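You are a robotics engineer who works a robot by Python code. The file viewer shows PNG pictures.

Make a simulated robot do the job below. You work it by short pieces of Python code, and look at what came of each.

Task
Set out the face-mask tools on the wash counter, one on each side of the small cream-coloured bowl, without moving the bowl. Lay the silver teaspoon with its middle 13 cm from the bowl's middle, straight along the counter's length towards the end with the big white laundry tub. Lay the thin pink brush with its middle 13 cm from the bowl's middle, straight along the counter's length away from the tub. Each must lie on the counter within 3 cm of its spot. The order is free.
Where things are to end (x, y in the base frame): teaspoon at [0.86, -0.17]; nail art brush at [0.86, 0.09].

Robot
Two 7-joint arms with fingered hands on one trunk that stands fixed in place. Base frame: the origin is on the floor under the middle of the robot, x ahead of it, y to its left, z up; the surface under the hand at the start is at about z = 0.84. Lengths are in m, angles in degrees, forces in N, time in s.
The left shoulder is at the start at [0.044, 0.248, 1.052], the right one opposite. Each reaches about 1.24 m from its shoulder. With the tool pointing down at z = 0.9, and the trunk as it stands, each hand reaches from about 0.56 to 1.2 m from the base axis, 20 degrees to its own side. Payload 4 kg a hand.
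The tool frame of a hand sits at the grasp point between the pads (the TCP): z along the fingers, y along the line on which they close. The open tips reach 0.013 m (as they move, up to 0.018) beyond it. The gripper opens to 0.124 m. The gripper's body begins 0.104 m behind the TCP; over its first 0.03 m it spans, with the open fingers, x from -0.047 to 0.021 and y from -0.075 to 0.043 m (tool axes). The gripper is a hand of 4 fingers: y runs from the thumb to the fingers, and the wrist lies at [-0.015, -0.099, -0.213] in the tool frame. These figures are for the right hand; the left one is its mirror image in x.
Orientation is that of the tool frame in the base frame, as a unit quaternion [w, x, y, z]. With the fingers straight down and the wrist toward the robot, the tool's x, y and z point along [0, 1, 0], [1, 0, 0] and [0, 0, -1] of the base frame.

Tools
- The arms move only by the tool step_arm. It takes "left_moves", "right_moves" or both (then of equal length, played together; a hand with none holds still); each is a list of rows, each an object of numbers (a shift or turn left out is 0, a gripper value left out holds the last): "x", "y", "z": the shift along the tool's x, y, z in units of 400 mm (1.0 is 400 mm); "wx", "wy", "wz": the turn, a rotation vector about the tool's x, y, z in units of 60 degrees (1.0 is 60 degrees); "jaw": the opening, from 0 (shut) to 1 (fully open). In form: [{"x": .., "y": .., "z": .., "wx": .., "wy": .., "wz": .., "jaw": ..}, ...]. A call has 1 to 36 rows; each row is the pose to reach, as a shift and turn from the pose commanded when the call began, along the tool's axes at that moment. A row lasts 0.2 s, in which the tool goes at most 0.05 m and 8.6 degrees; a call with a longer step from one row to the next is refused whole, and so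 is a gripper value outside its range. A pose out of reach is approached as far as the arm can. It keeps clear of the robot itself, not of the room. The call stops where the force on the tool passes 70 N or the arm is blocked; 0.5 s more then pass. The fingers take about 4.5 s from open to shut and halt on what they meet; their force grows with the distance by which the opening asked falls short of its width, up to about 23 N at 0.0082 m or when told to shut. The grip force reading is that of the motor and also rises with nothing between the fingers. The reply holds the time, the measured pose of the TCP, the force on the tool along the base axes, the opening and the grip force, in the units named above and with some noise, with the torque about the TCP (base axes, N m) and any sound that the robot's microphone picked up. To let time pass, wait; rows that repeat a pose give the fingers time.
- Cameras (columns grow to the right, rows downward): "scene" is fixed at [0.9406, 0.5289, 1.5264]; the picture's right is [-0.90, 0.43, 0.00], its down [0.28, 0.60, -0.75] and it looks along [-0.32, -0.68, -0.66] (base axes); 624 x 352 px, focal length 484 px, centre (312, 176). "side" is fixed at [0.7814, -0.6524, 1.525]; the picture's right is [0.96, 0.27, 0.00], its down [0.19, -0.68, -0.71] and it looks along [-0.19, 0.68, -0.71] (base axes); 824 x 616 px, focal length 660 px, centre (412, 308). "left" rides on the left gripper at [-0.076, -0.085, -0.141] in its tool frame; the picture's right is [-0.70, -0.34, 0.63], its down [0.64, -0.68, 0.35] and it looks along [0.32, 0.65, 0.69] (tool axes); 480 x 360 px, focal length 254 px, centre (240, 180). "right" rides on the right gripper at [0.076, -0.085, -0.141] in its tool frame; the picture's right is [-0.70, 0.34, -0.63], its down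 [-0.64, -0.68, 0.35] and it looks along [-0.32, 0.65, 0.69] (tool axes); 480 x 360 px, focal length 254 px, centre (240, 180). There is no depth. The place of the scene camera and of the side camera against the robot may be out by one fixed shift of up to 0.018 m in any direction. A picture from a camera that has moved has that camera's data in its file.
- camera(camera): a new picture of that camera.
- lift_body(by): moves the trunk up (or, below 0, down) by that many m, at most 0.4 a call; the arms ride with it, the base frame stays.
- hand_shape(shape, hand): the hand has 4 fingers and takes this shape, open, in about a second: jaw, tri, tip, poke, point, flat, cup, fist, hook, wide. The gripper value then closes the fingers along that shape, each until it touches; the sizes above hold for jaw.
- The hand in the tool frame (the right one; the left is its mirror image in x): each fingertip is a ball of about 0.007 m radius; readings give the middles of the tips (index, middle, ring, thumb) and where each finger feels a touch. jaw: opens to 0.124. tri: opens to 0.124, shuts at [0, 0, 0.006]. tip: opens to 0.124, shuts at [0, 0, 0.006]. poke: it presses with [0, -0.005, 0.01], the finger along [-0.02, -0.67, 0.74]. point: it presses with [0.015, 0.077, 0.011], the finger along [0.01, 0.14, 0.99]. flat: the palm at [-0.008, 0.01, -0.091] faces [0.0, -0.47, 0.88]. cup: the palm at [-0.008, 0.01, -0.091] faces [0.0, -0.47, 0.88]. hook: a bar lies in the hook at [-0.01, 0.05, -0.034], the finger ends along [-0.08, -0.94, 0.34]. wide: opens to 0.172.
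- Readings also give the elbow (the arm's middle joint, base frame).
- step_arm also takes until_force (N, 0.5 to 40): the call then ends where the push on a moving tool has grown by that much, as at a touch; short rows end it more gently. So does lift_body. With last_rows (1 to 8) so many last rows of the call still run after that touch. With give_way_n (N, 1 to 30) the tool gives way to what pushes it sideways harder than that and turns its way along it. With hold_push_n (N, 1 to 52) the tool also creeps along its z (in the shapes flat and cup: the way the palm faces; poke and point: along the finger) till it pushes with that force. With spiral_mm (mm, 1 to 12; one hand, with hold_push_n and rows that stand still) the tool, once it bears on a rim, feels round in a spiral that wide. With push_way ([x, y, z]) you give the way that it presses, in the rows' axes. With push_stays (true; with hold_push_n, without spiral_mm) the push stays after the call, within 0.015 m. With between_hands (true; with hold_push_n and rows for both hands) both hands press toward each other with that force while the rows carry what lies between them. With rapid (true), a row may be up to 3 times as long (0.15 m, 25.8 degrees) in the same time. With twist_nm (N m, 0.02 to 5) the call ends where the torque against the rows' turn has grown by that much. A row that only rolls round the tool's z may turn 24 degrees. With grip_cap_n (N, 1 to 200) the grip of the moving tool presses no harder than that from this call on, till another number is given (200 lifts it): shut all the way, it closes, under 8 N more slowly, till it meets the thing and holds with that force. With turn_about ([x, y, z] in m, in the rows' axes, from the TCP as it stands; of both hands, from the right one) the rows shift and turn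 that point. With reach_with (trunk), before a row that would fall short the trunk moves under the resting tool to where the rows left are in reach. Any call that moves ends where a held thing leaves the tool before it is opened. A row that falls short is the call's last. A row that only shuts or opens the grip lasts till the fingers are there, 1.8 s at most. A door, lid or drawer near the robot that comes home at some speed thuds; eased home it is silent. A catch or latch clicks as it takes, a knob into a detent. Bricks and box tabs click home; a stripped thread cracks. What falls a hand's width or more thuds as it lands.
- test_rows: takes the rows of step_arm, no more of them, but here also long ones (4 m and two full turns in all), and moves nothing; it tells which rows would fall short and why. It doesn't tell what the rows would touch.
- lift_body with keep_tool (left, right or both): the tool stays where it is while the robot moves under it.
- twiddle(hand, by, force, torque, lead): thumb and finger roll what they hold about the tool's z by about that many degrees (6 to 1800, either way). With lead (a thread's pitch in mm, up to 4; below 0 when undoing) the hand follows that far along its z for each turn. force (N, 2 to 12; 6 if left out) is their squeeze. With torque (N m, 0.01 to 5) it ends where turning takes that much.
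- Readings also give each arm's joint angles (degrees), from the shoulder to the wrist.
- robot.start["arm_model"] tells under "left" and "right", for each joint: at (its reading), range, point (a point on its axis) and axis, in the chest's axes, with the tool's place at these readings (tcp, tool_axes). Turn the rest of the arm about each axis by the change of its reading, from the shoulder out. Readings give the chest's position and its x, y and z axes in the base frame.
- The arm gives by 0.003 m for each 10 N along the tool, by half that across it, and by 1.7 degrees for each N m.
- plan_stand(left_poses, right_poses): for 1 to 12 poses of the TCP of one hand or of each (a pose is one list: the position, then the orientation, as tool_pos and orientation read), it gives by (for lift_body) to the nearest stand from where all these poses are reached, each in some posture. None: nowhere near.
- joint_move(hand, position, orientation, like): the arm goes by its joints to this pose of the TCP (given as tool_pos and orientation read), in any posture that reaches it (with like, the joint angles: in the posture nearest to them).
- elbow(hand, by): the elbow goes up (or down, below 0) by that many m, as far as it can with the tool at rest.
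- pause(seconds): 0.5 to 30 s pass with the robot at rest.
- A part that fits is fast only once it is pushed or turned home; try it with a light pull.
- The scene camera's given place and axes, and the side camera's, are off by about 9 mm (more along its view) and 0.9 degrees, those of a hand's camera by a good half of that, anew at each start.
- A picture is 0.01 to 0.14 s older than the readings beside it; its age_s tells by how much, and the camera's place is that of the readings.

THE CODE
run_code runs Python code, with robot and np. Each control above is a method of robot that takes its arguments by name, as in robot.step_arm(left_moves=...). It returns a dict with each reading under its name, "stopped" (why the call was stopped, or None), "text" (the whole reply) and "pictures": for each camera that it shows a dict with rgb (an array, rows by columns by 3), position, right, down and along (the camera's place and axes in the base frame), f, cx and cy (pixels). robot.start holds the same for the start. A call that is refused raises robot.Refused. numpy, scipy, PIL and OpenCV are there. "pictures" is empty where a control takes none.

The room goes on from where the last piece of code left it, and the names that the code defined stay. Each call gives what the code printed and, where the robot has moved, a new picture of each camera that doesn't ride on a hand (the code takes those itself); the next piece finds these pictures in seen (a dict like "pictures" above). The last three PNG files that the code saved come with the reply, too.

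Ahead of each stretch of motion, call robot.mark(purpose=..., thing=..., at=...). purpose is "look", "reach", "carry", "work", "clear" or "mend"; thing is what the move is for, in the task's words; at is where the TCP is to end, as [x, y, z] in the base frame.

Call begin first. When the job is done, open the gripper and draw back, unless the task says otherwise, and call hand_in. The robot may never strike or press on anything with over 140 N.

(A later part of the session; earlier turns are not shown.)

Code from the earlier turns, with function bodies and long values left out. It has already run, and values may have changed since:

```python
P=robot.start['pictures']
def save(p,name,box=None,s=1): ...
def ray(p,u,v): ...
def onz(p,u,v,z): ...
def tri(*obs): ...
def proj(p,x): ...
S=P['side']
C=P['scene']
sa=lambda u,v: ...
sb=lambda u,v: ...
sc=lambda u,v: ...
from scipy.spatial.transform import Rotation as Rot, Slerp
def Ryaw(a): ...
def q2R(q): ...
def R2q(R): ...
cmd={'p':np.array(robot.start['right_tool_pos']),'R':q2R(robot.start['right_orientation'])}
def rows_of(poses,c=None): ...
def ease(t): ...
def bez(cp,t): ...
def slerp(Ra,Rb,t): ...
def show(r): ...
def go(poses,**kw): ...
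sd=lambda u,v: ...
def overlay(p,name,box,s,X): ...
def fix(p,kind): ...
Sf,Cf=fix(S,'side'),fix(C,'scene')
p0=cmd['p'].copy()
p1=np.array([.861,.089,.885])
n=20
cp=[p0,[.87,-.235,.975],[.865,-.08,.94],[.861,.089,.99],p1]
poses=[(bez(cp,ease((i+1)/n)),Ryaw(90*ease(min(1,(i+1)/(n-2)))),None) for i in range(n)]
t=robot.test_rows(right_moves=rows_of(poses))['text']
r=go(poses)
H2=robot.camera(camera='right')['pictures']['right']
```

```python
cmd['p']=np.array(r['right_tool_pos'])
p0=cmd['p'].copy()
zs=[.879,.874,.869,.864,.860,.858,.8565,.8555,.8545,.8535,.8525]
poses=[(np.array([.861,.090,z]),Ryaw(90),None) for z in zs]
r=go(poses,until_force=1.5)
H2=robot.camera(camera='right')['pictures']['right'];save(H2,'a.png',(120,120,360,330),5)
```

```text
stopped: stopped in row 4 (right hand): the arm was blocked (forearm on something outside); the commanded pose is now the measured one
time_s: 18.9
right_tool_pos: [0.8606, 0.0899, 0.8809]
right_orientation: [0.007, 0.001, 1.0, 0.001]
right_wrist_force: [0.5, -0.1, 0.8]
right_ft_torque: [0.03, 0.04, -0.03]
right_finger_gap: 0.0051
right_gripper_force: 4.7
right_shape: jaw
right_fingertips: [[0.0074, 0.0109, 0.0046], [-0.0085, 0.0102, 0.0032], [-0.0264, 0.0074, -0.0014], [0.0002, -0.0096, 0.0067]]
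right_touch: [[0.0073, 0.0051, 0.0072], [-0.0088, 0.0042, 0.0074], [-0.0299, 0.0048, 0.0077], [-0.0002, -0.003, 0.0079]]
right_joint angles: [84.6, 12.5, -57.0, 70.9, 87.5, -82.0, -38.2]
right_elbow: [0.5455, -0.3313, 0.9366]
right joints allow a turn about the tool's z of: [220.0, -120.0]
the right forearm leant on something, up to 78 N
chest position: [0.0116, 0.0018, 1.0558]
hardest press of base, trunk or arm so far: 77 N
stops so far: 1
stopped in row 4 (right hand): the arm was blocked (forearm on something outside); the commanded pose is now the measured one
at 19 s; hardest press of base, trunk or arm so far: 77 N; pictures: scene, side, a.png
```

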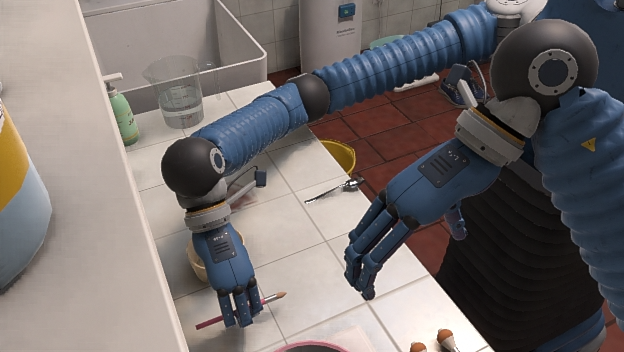

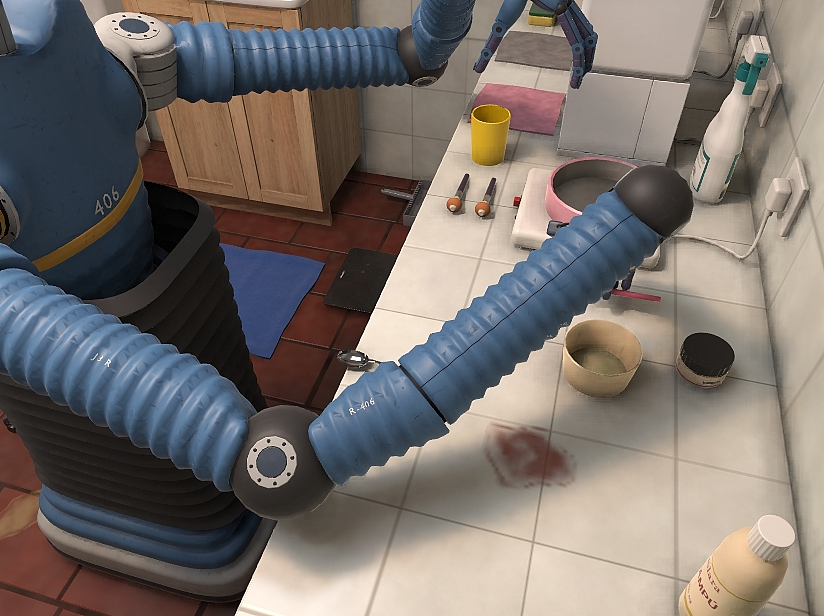

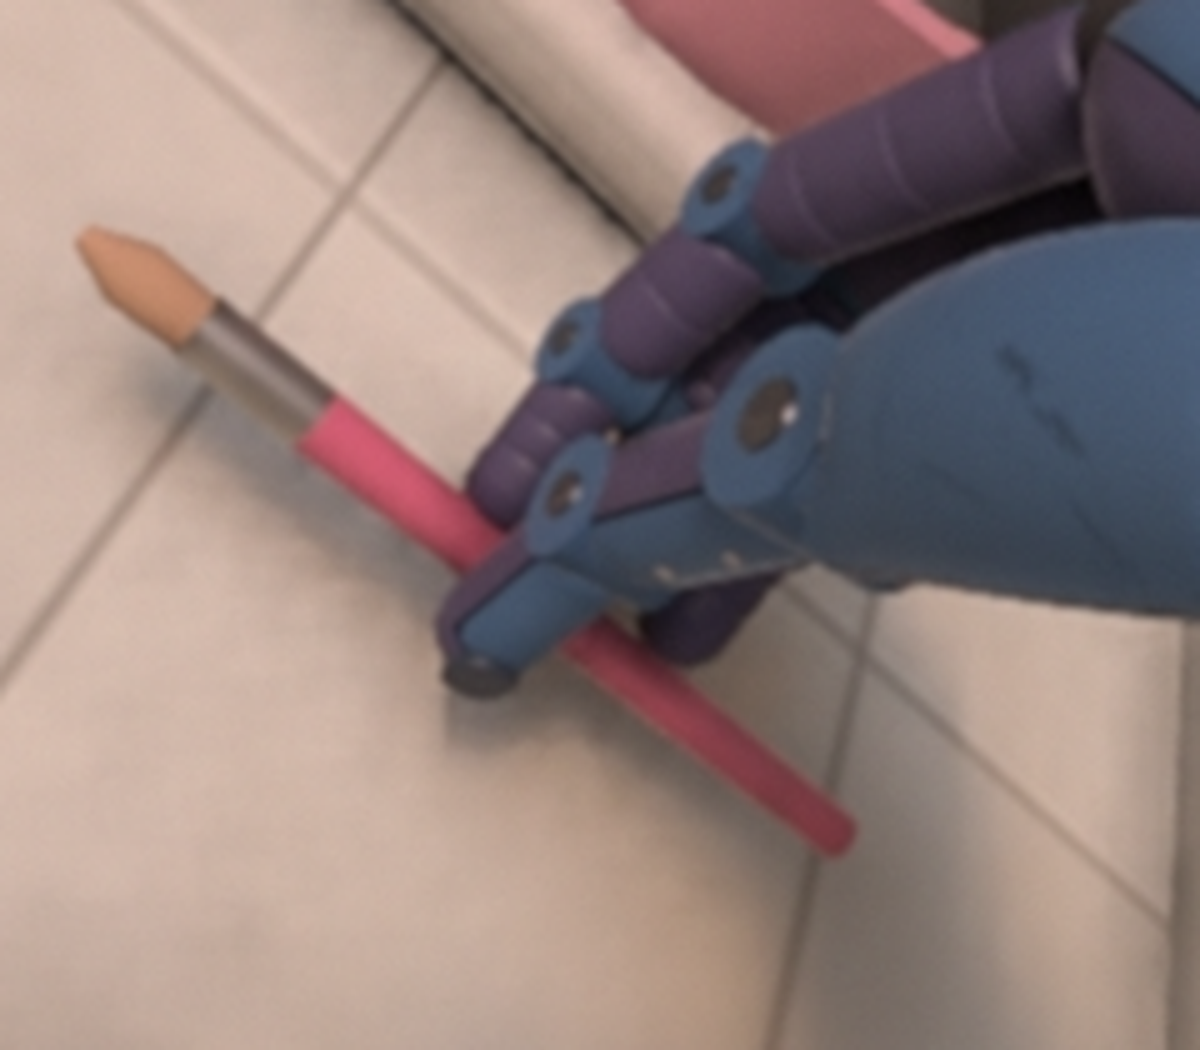

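```python
robot.mark(purpose='mend',thing='thin pink brush',at=[.8606,.0899,.8809])
r=robot.elbow(hand='right',by=0.10);show(r);print(r['stopped'])
```

```text
time_s: 20.3
right_tool_pos: [0.861, 0.0901, 0.881]
right_orientation: [0.007, 0.003, 1.0, 0.0]
right_wrist_force: [-0.6, 0.3, 0.2]
right_ft_torque: [0.01, -0.01, 0.0]
right_finger_gap: 0.0051
right_gripper_force: 4.6
right_shape: jaw
right_fingertips: [[0.0074, 0.0109, 0.0046], [-0.0085, 0.0102, 0.0032], [-0.0264, 0.0074, -0.0014], [0.0002, -0.0096, 0.0067]]
right_touch: [[0.0076, 0.0048, 0.0064], [-0.0093, 0.0057, 0.007], [-0.0299, 0.005, 0.007], [-0.0004, -0.0017, 0.0077]]
right_joint angles: [97.0, 17.3, -79.5, 70.9, 106.5, -68.3, -39.8]
right_elbow: [0.5487, -0.3686, 1.0325]
chest position: [0.0122, 0.0014, 1.0557]
hardest press of base, trunk or arm so far: 77 N
stops so far: 1
None
at 20 s; hardest press of base, trunk or arm so far: 77 N; pictures: scene, side
```

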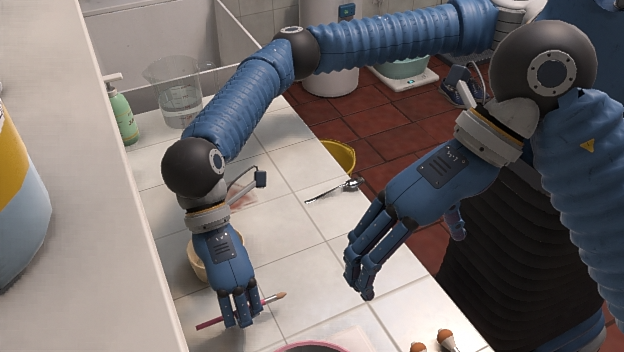

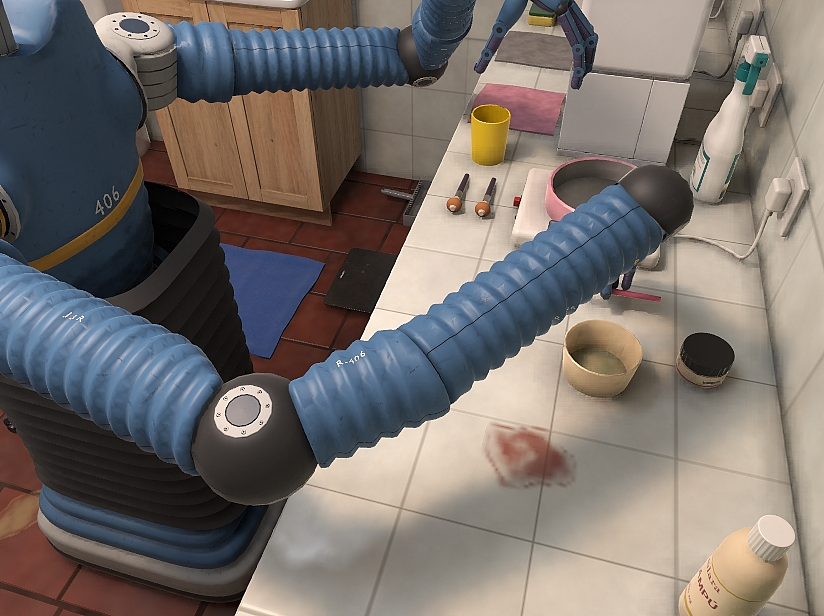

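```python
cmd['p']=np.array(r['right_tool_pos']);cmd['R']=q2R([0.007,0.002,1.0,0.0005]);Ra=cmd['R'].copy()
robot.mark(purpose='carry',thing='thin pink brush',at=[.861,.09,.854])
zs=[.877,.872,.867,.863,.860,.858,.8565,.8555,.8545,.8535,.8525,.8515]
poses=[(np.array([.861,.090,z]),slerp(Ra,Ryaw(90),min(1,(i+1)/4)),None) for i,z in enumerate(zs)]
r=go(poses,until_force=1.5)
H2=robot.camera(camera='right')['pictures']['right'];save(H2,'a.png',(120,120,360,330),5)
```

```text
stopped: stopped in row 12 (right hand): the force on the tool changed by as much as was asked; the commanded pose now lies on the row's line, as far along as the tool got
time_s: 23.1
right_tool_pos: [0.8625, 0.0905, 0.8565]
right_orientation: [0.003, 0.002, 1.0, 0.002]
right_wrist_force: [-0.2, -0.4, 4.3]
right_ft_torque: [-0.01, 0.03, -0.02]
right_finger_gap: 0.0039
right_gripper_force: 5.0
right_shape: jaw
right_fingertips: [[0.0067, 0.0077, 0.0041], [-0.0085, 0.0102, 0.0032], [-0.0264, 0.0074, -0.0014], [-0.0003, -0.007, 0.0062]]
right_touch: [[0.009, 0.0056, 0.0092], [-0.0052, 0.0058, 0.0097], -, [0.0003, -0.0018, 0.0094]]
right_joint angles: [95.5, 17.3, -80.1, 70.7, 106.5, -67.1, -40.7]
right_elbow: [0.5529, -0.3709, 1.0234]
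right joints allow a turn about the tool's z of: [220.0, -120.0]
chest position: [0.0115, 0.0014, 1.0565]
hardest press of base, trunk or arm so far: 77 N
stops so far: 1
stopped in row 12 (right hand): the force on the tool changed by as much as was asked; the commanded pose now lies on the row's line, as far along as the tool got
at 23 s; hardest press of base, trunk or arm so far: 77 N; pictures: scene, side, a.png
```

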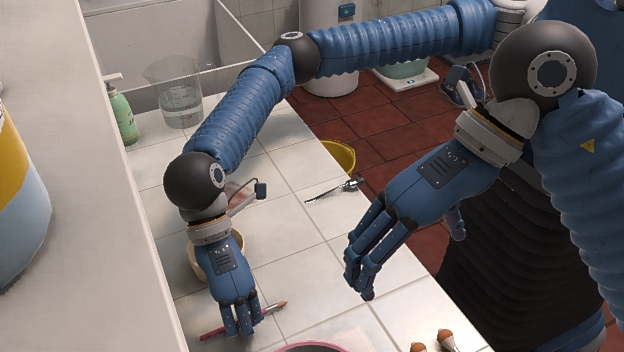

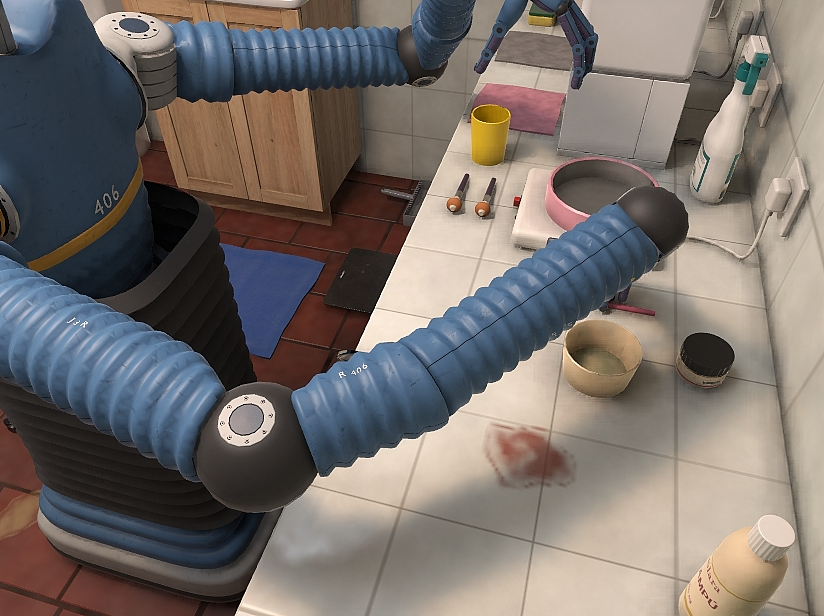

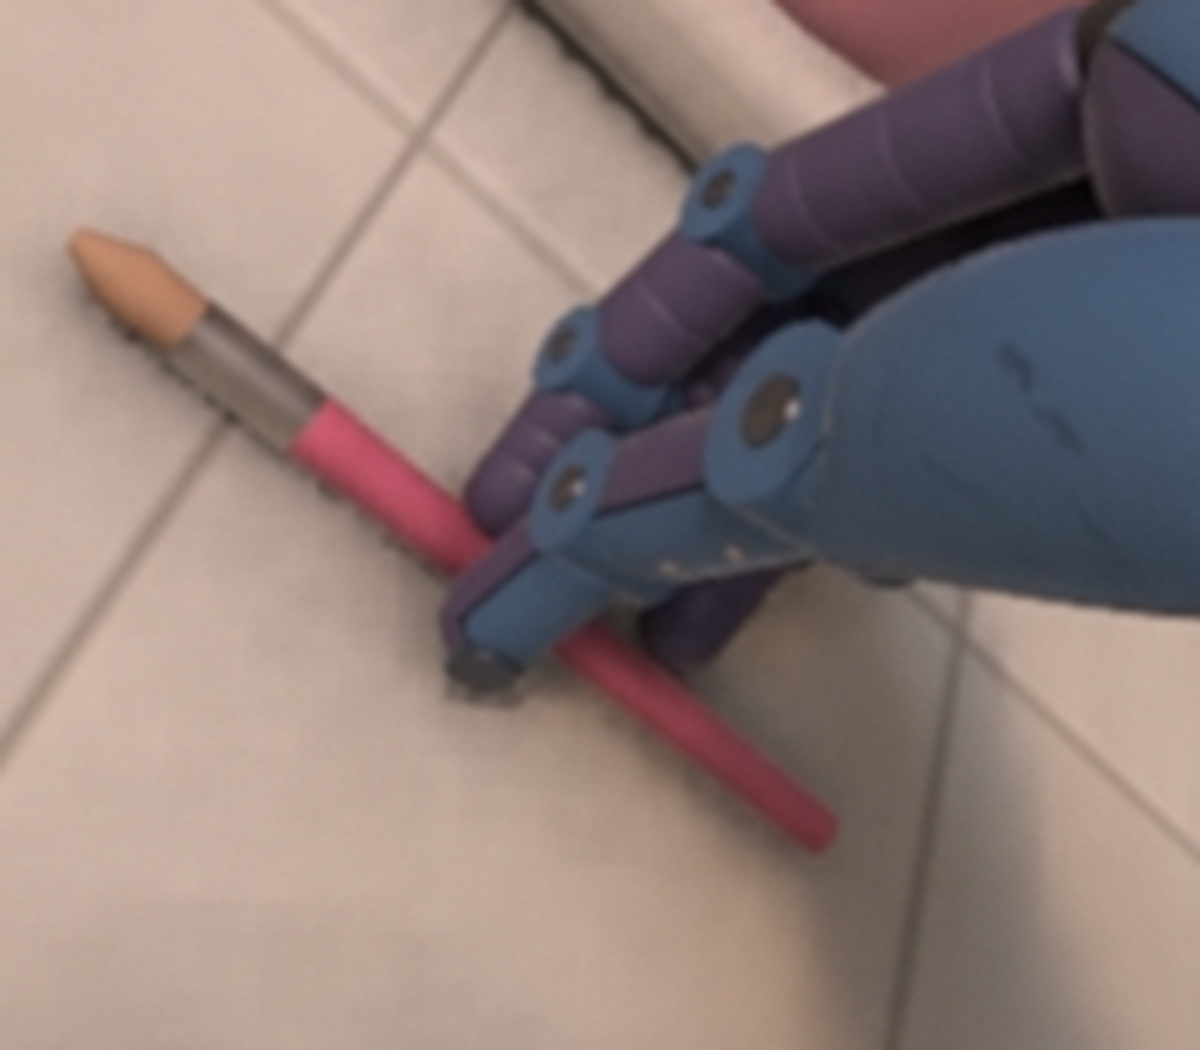

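```python
cmd['R']=Ryaw(90);p0=cmd['p'].copy()
robot.mark(purpose='clear',thing='thin pink brush',at=[.8625,.0905,.878])
poses=[(p0+[0,0,dz],Ryaw(90),j) for dz,j in [(0,.05),(.0003,.08),(.0006,.11),(.001,.145),(.001,.18),(.002,.22),(.005,.26),(.012,.28),(.022,.28)]]
r=go(poses)
H3=robot.camera(camera='right')['pictures']['right'];save(H3,'a.png',None,3)
```

```text
stopped: None
time_s: 26.5
right_tool_pos: [0.8622, 0.0918, 0.8752]
right_orientation: [0.002, 0.001, 1.0, 0.001]
right_wrist_force: [-0.5, 0.1, -0.1]
right_ft_torque: [-0.02, 0.02, 0.01]
right_finger_gap: 0.0346
right_gripper_force: 0.1
right_shape: jaw
right_fingertips: [[0.0082, 0.024, 0.0047], [-0.0091, 0.0246, 0.005], [-0.0253, 0.0253, 0.0002], [-0.0017, -0.0256, 0.0067]]
right_joint angles: [96.3, 17.1, -79.2, 70.4, 106.6, -68.5, -40.2]
right_elbow: [0.5509, -0.367, 1.0317]
right joints allow a turn about the tool's z of: [230.0, -110.0]
chest position: [0.0117, 0.0015, 1.0565]
hardest press of base, trunk or arm so far: 77 N
stops so far: 1
at 27 s; hardest press of base, trunk or arm so far: 77 N; pictures: scene, side, a.png
```

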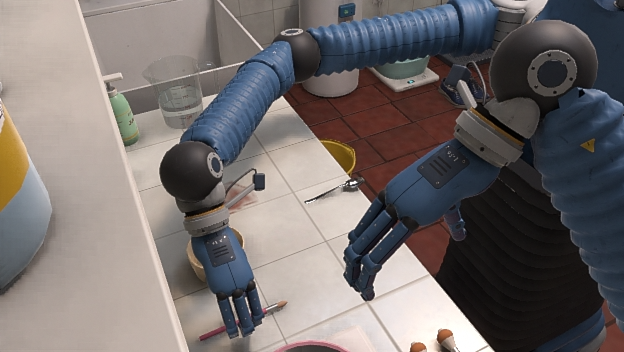

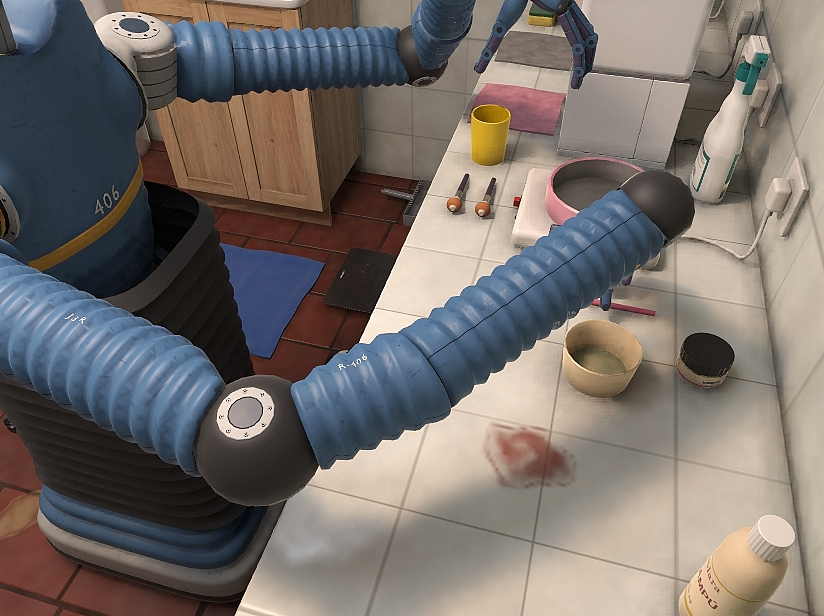

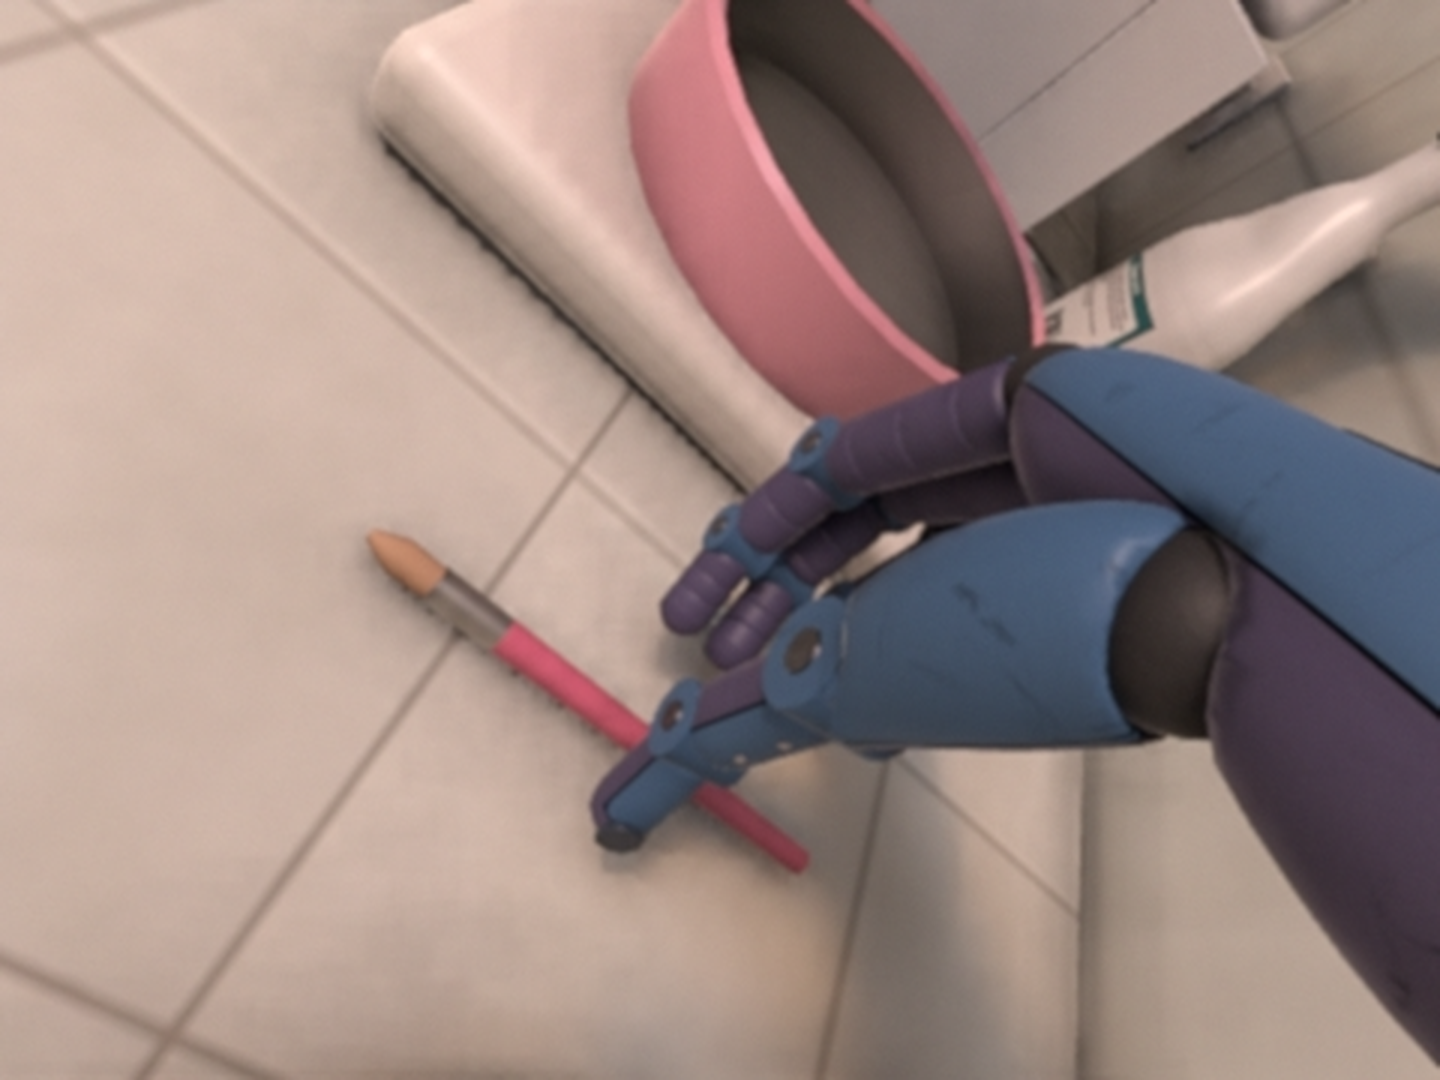

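```python
Hf=fix(H3,'right');a=onz(Hf,368/3,535/3,.8445);b=onz(Hf,803/3,863/3,.8445);print('brush',a,b,(a+b)/2)
cmd['p']=np.array(r['right_tool_pos'])
p0=cmd['p'].copy();p1=np.array([.586,-.113,.89]);n=14
cp=[p0,[.85,.092,.96],[.60,-.10,.96],p1]
poses=[(bez(cp,ease((i+1)/n)),Ryaw(90),None) for i in range(n)]
t=robot.test_rows(right_moves=rows_of(poses))['text'];print(t)
assert 'every row is in reach' in t
robot.mark(purpose='reach',thing='silver teaspoon',at=[.586,-.113,.856])
r=go(poses)
H4=robot.camera(camera='right')['pictures']['right'];save(H4,'a.png',(80,120,320,330),6)
C4=robot.camera(camera='scene')['pictures']['scene'];save(C4,'b.png',(280,130,390,220),10)
S4=robot.camera(camera='side')['pictures']['side'];save(S4,'c.png',(310,290,460,410),8)
```

```text
brush [0.7851 0.0917 0.8445] [0.9355 0.0927 0.8445] [0.8603 0.0922 0.8445]
every row is in reach
right fingertips at the last pose, as now bent (base frame): [[0.578, -0.091, 0.885], [0.595, -0.091, 0.885], [0.612, -0.09, 0.89], [0.587, -0.14, 0.883]]
Traceback (most recent call last):
  File "code15", line 10, in <module>
    r=go(poses)
  File "code4", line 12, in go
    r=robot.step_arm(right_moves=rows_of(poses),**kw)
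Refused: row 7 steps farther than a row can; nothing moved
at 27 s; hardest press of base, trunk or arm so far: 77 N; pictures: scene, side
```

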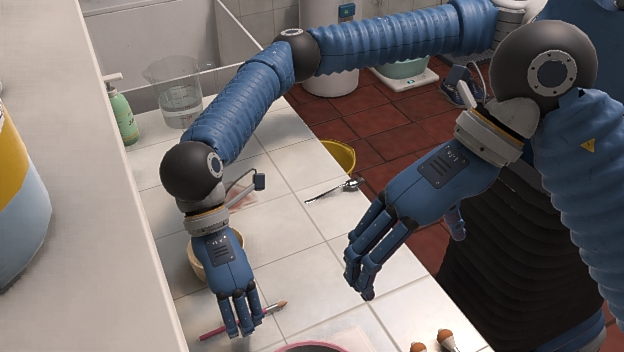

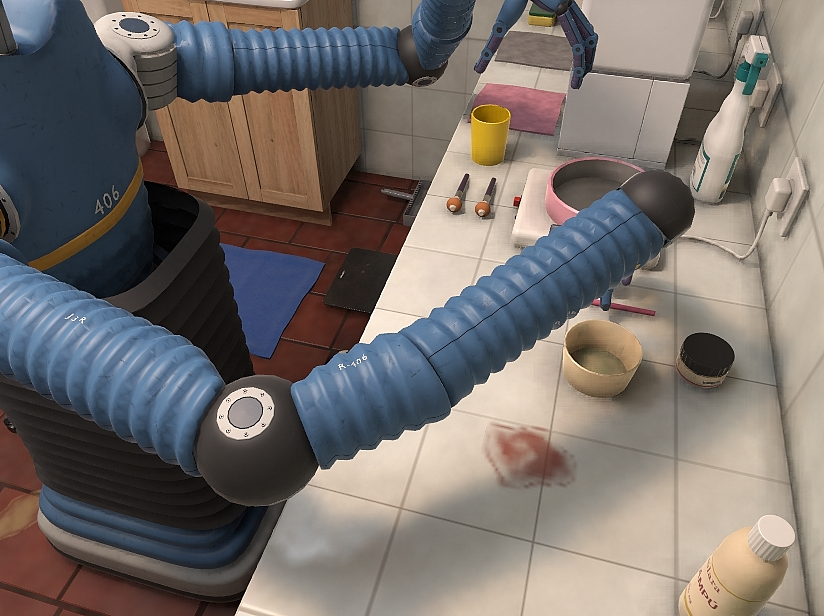

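```python
n=18
poses=[(bez(cp,ease((i+1)/n)),Ryaw(90),None) for i in range(n)]
robot.mark(purpose='reach',thing='silver teaspoon',at=[.586,-.113,.856])
r=go(poses)
H4=robot.camera(camera='right')['pictures']['right'];save(H4,'a.png',(80,120,320,330),6)
C4=robot.camera(camera='scene')['pictures']['scene'];save(C4,'b.png',(280,130,390,220),10)
S4=robot.camera(camera='side')['pictures']['side'];save(S4,'c.png',(310,290,460,410),8)
```

```text
stopped: None
time_s: 31.2
right_tool_pos: [0.5859, -0.1143, 0.8904]
right_orientation: [0.0, -0.003, 1.0, 0.0]
right_wrist_force: [-0.9, -0.8, 0.2]
right_ft_torque: [0.01, -0.01, 0.0]
right_finger_gap: 0.0346
right_gripper_force: 0.0
right_shape: jaw
right_fingertips: [[0.0082, 0.024, 0.0047], [-0.0091, 0.0246, 0.005], [-0.0253, 0.0253, 0.0002], [-0.0017, -0.0256, 0.0067]]
right_joint angles: [94.6, 52.8, -77.5, 121.3, 106.2, -64.6, -24.2]
right_elbow: [0.3834, -0.6398, 1.0338]
right joints allow a turn about the tool's z of: [180.0, -160.0]
chest position: [0.01, 0.0003, 1.0566]
hardest press of base, trunk or arm so far: 77 N
stops so far: 1
at 31 s; hardest press of base, trunk or arm so far: 77 N; pictures: scene, side, a.png, b.png, c.png
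```

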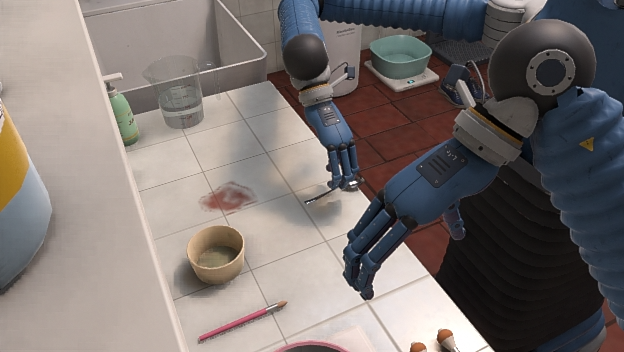

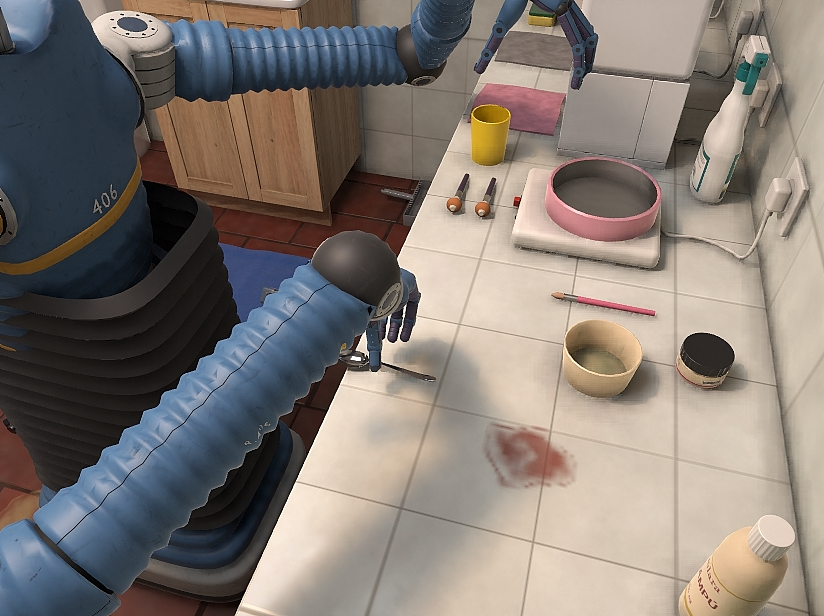

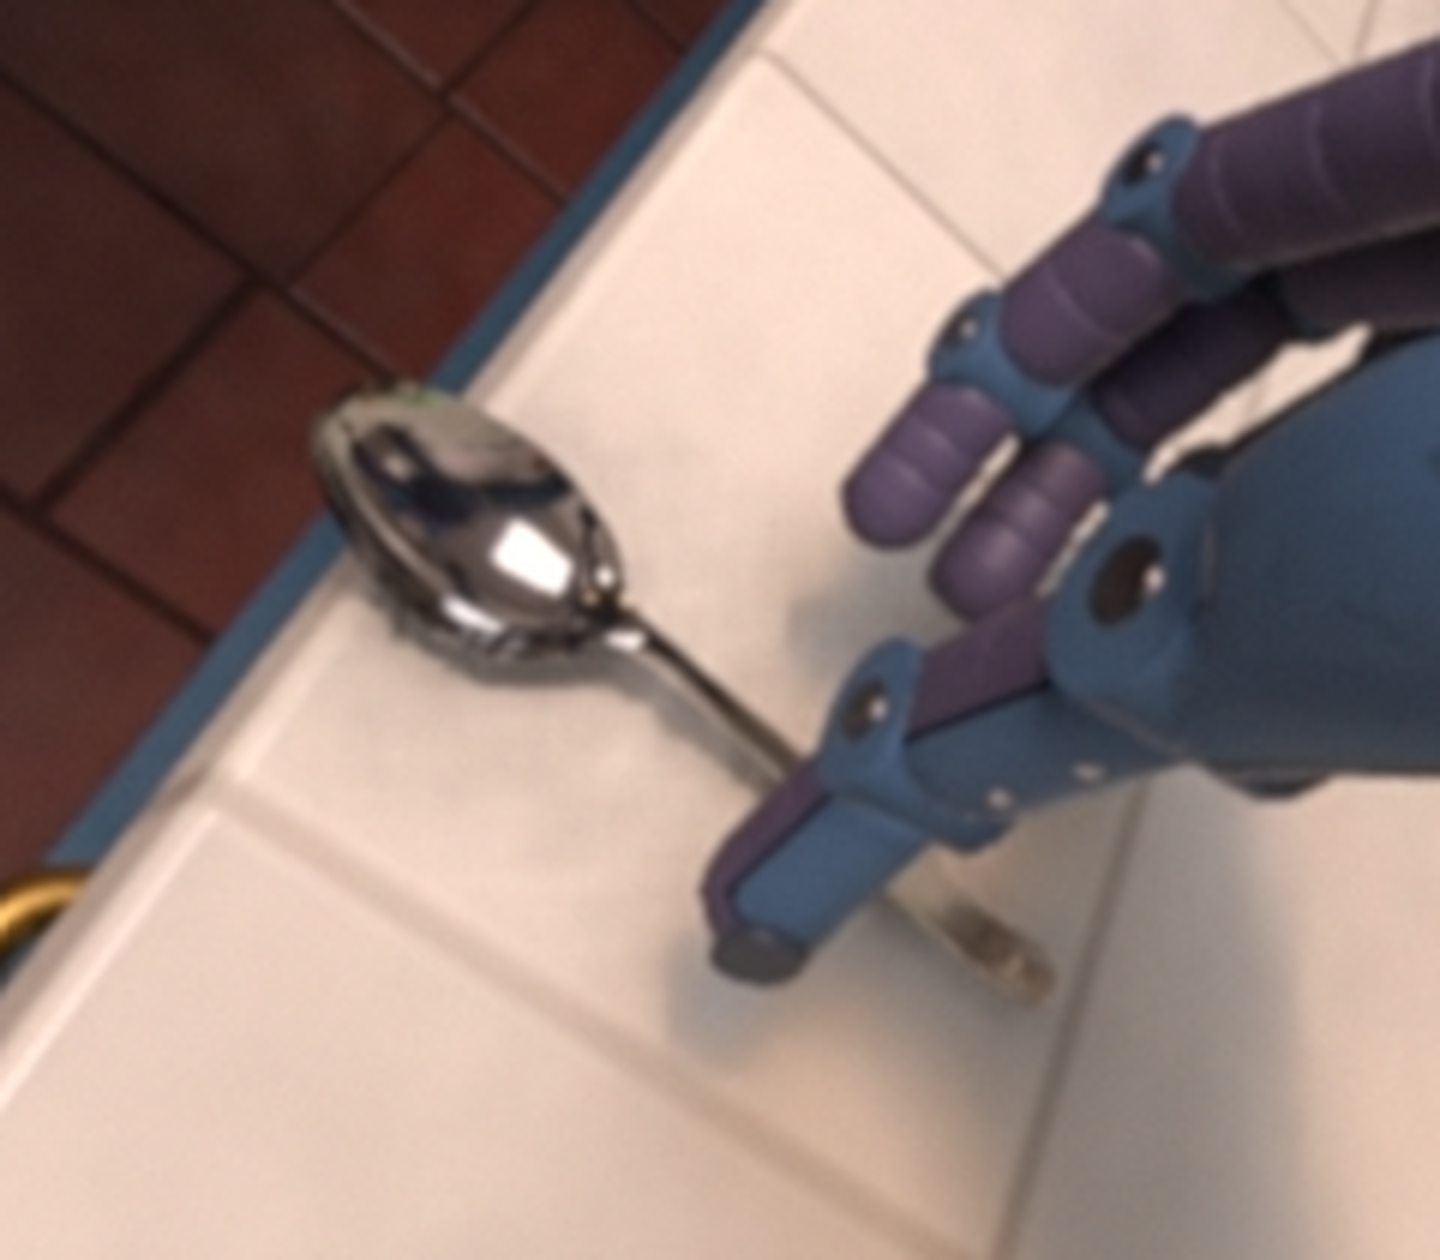

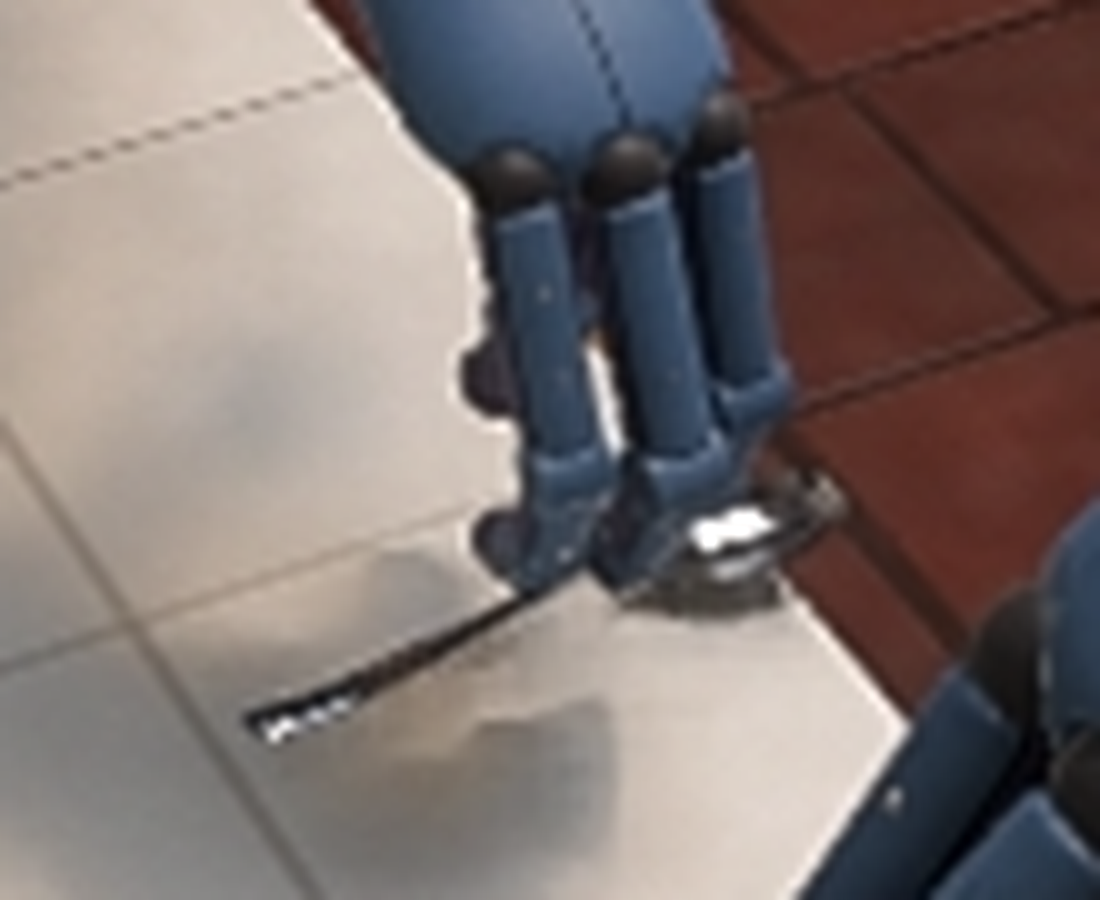

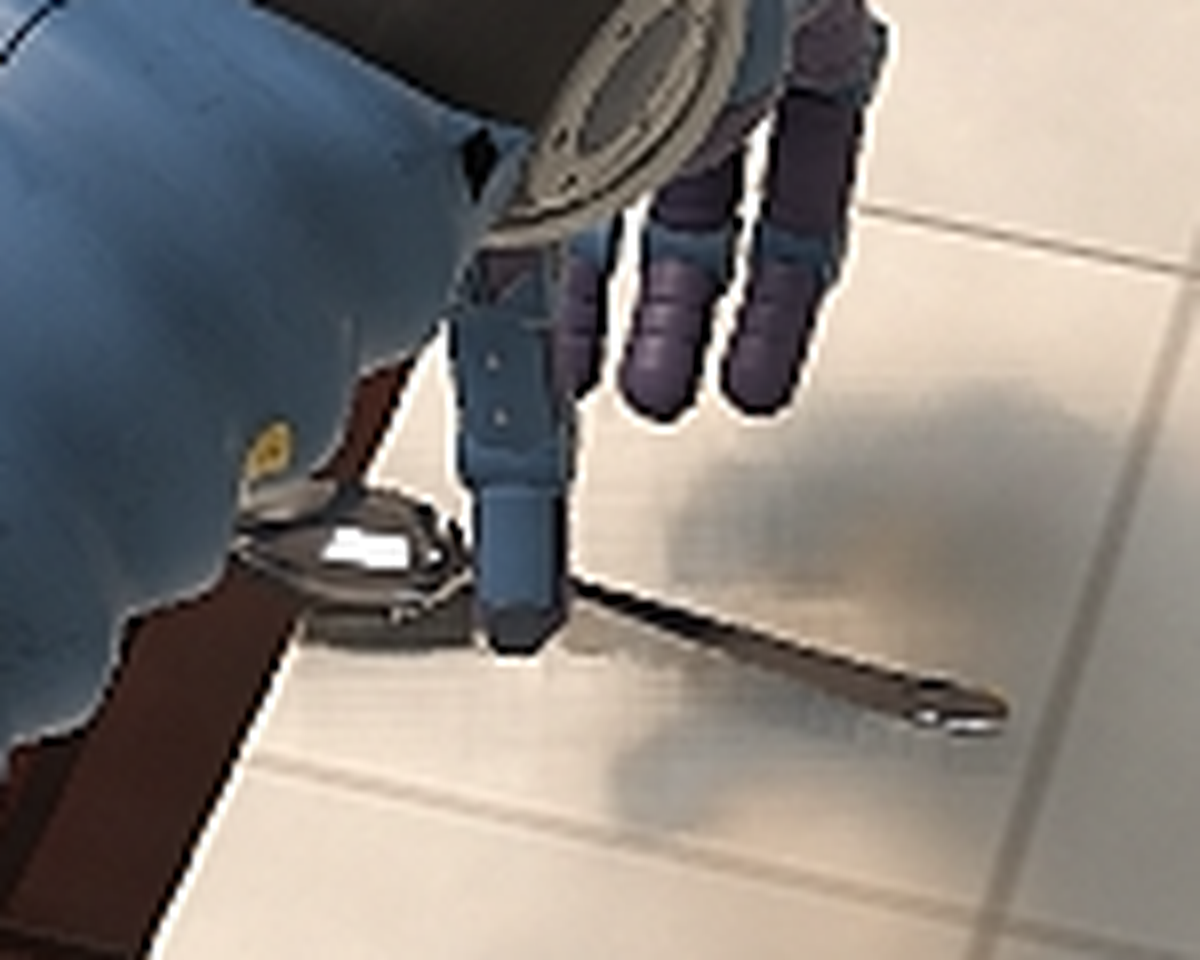

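```python
Hf=fix(H4,'right');h=lambda u,v:(Hf,80+u/6,120+v/6)
print('tile line y',onz(*h(225,792),.8395),onz(*h(940,1245),.8395),'x line',onz(*h(1005,1255),.8395),onz(*h(1135,800),.8395),'line2',onz(*h(765,55),.8395))
print('tip',tri((Sf,)+sa(111,192)[1:],(Cf,)+sb(1073,198)[1:],h(322,410)))
print('neck',tri((Sf,325+450/10,335+255/10),(Cf,295+670/14,165+283/14),h(622,628)))
print('end',tri((Sf,)+sa(409,267)[1:],(Cf,)+sb(774,313)[1:],h(1048,990)))
# local registration on tile corner A
A=np.array([.666,-.1505,.8395])
def reg(p,uv):
    q=dict(p);d=np.array(uv)-proj(p,A);q['cx']+=d[0];q['cy']+=d[1];print(d);return q
Sl=reg(S,(310+988/8,290+912/8));Cl=reg(C,(280+132/10,130+625/10))
def plane(p,a,b):
    o,d1=ray(p,*a);_,d2=ray(p,*b);n=np.cross(d1,d2);n/=np.linalg.norm(n);return n,n@o
p1_=plane(Sl,(310+580/8,290+588/8),(310+900/8,290+692/8));p2_=plane(Cl,(280+530/10,130+598/10),(280+360/10,130+685/10))
p3_=plane(Hf,h(650,652)[1:],h(785,775)[1:])
for x in (.575,.586,.595,.61,.63):
    M=np.array([p1_[0][1:],p2_[0][1:]]);v=np.array([p1_[1]-p1_[0][0]*x,p2_[1]-p2_[0][0]*x]);yz=np.linalg.solve(M,v)
    print(x,yz,'hand y',(p3_[1]-p3_[0][0]*x-p3_[0][2]*yz[1])/p3_[0][1])
print(onz(*h(322,410),.851),onz(*h(622,628),.853),onz(*h(1048,990),.842))
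print('width',np.linalg.norm(onz(*h(770,790),.851)-onz(*h(800,760),.851)))
```

```text
tile line y [ 0.5391 -0.1509  0.8395] [ 0.6566 -0.1491  0.8395] x line [ 0.6682 -0.1455  0.8395] [ 0.6665 -0.0711  0.8395] line2 [0.5368 0.     0.8395]
tip (array([ 0.5205, -0.1136,  0.8544]), [0.0033, 0.0016, 0.0019])
neck (array([ 0.5684, -0.1144,  0.8563]), [0.0025, 0.0024, 0.0041])
end (array([ 0.6589, -0.1123,  0.8452]), [0.003, 0.0021, 0.0021])
[2.2756 0.1447]
[2.4501 1.0512]
0.575 [-0.1131  0.8533] hand y -0.11207064028446238
0.586 [-0.1128  0.8512] hand y -0.1118976458189479
0.595 [-0.1125  0.8494] hand y -0.1117561048926179
0.61 [-0.1121  0.8465] hand y -0.1115202033487344
0.63 [-0.1116  0.8426] hand y -0.1112056679568898
[ 0.5187 -0.1116  0.851 ] [ 0.5656 -0.1112  0.853 ] [ 0.6591 -0.1103  0.842 ]
width 0.006582325516854704
at 31 s; hardest press of base, trunk or arm so far: 77 N; pictures: none, as the robot has not moved
```

```python
save(C,'a.png',(130,40,240,140),9)
AM=robot.start['arm_model']['right']
cp_=np.array(r['chest position']);cA=np.array(r['chest axes']).T
def fk(q):
    R=np.eye(3);t=np.zeros(3);Ps=[];As=[]
    for i in range(7):
        a=np.array(AM['axis'][i]);a/=np.linalg.norm(a);p=np.array(AM['point'][i])
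        Ps.append(cp_+cA@(R@p+t));As.append(cA@R@a)
        Ri=Rot.from_rotvec(a*np.radians(q[i]-AM['at'][i])).as_matrix()
        t=t+R@(p-Ri@p);R=R@Ri
    return cp_+cA@(R@np.array(AM['tcp'])+t),cA@R@np.array(AM['tool_axes']).T,Ps,As
q0=np.array(r['right_joint angles']);f=fk(q0);print(f[0],f[1],f[2][3])
from scipy.optimize import least_squares
def ik(p,R,ez):
    def res(q):
        a,b,Ps,_=fk(q);return np.r_[a-p,.3*Rot.from_matrix(b.T@R).as_rotvec(),Ps[3][2]-ez]
    return least_squares(res,q0).x
Rg=Rot.from_euler('y',8,degrees=True).as_matrix()@Ryaw(91)
for nm,R in (('roll8',Rg),('roll0',Ryaw(90)),('yaw75',Rot.from_euler('z',-16,degrees=True).as_matrix()@Rg)):
  for ez in (1.0,1.03,1.1):
    q=ik(np.array([.857,-.17,.856]),R,ez);_,_,Ps,As=fk(q);w=Ps[5];a0=w-As[4]*.48
    def dist(x):
        x=np.array(x);s=np.clip((x-a0)@As[4],0,.48);return round(float(np.linalg.norm(x-a0-s*As[4])),3)
    print(nm,ez,q.round(0),Ps[3],w,'handle',dist([.70,-.475,.975]),'rim',dist([.77,-.455,.98]),'wrist-shampoo',np.linalg.norm(w-[1.027,-.331,1.03]).round(3))
save(P['right'],'b.png',(240,110,380,250),7)
```

```text
[ 0.5811 -0.1138  0.8943] [[-1.     -0.0052  0.006 ]
 [-0.0052  1.     -0.0008]
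 [-0.006  -0.0009 -1.0001]] [ 0.3865 -0.6397  1.032 ]
roll8 1.0 [ 91.  34. -74.  70. 115. -83. -53.] [ 0.4914 -0.5096  1.    ] [ 0.9031 -0.2688  1.0648] handle 0.071 rim 0.093 wrist-shampoo 0.143
roll8 1.03 [ 96.  35. -82.  70. 120. -79. -55.] [ 0.4909 -0.5148  1.03  ] [ 0.9031 -0.2688  1.0648] handle 0.085 rim 0.101 wrist-shampoo 0.143
roll8 1.1 [ 106.   35. -101.   70.  134.  -72.  -61.] [ 0.4899 -0.5131  1.1   ] [ 0.9031 -0.2688  1.0648] handle 0.125 rim 0.128 wrist-shampoo 0.143
roll0 1.0 [ 91.  37. -74.  77. 110. -76. -53.] [ 0.4761 -0.5341  1.    ] [ 0.8719 -0.269   1.0692] handle 0.076 rim 0.101 wrist-shampoo 0.172
roll0 1.03 [ 96.  38. -82.  77. 115. -72. -55.] [ 0.4754 -0.5391  1.03  ] [ 0.8719 -0.269   1.0692] handle 0.089 rim 0.109 wrist-shampoo 0.172
roll0 1.1 [ 107.   38. -100.   77.  128.  -64.  -60.] [ 0.474  -0.5381  1.1   ] [ 0.8719 -0.269   1.0692] handle 0.126 rim 0.132 wrist-shampoo 0.172
yaw75 1.0 [ 91.  38. -75.  77. 110. -73. -37.] [ 0.474  -0.5373  1.    ] [ 0.8741 -0.2777  1.0648] handle 0.072 rim 0.096 wrist-shampoo 0.166
yaw75 1.03 [ 96.  38. -82.  77. 115. -69. -39.] [ 0.4734 -0.542   1.03  ] [ 0.8741 -0.2777  1.0648] handle 0.085 rim 0.103 wrist-shampoo 0.166
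yaw75 1.1 [ 107.   38. -101.   77.  128.  -62.  -44.] [ 0.4724 -0.5405  1.1   ] [ 0.8741 -0.2777  1.0648] handle 0.122 rim 0.127 wrist-shampoo 0.166
at 31 s; hardest press of base, trunk or arm so far: 77 N; pictures: a.png, b.png
```

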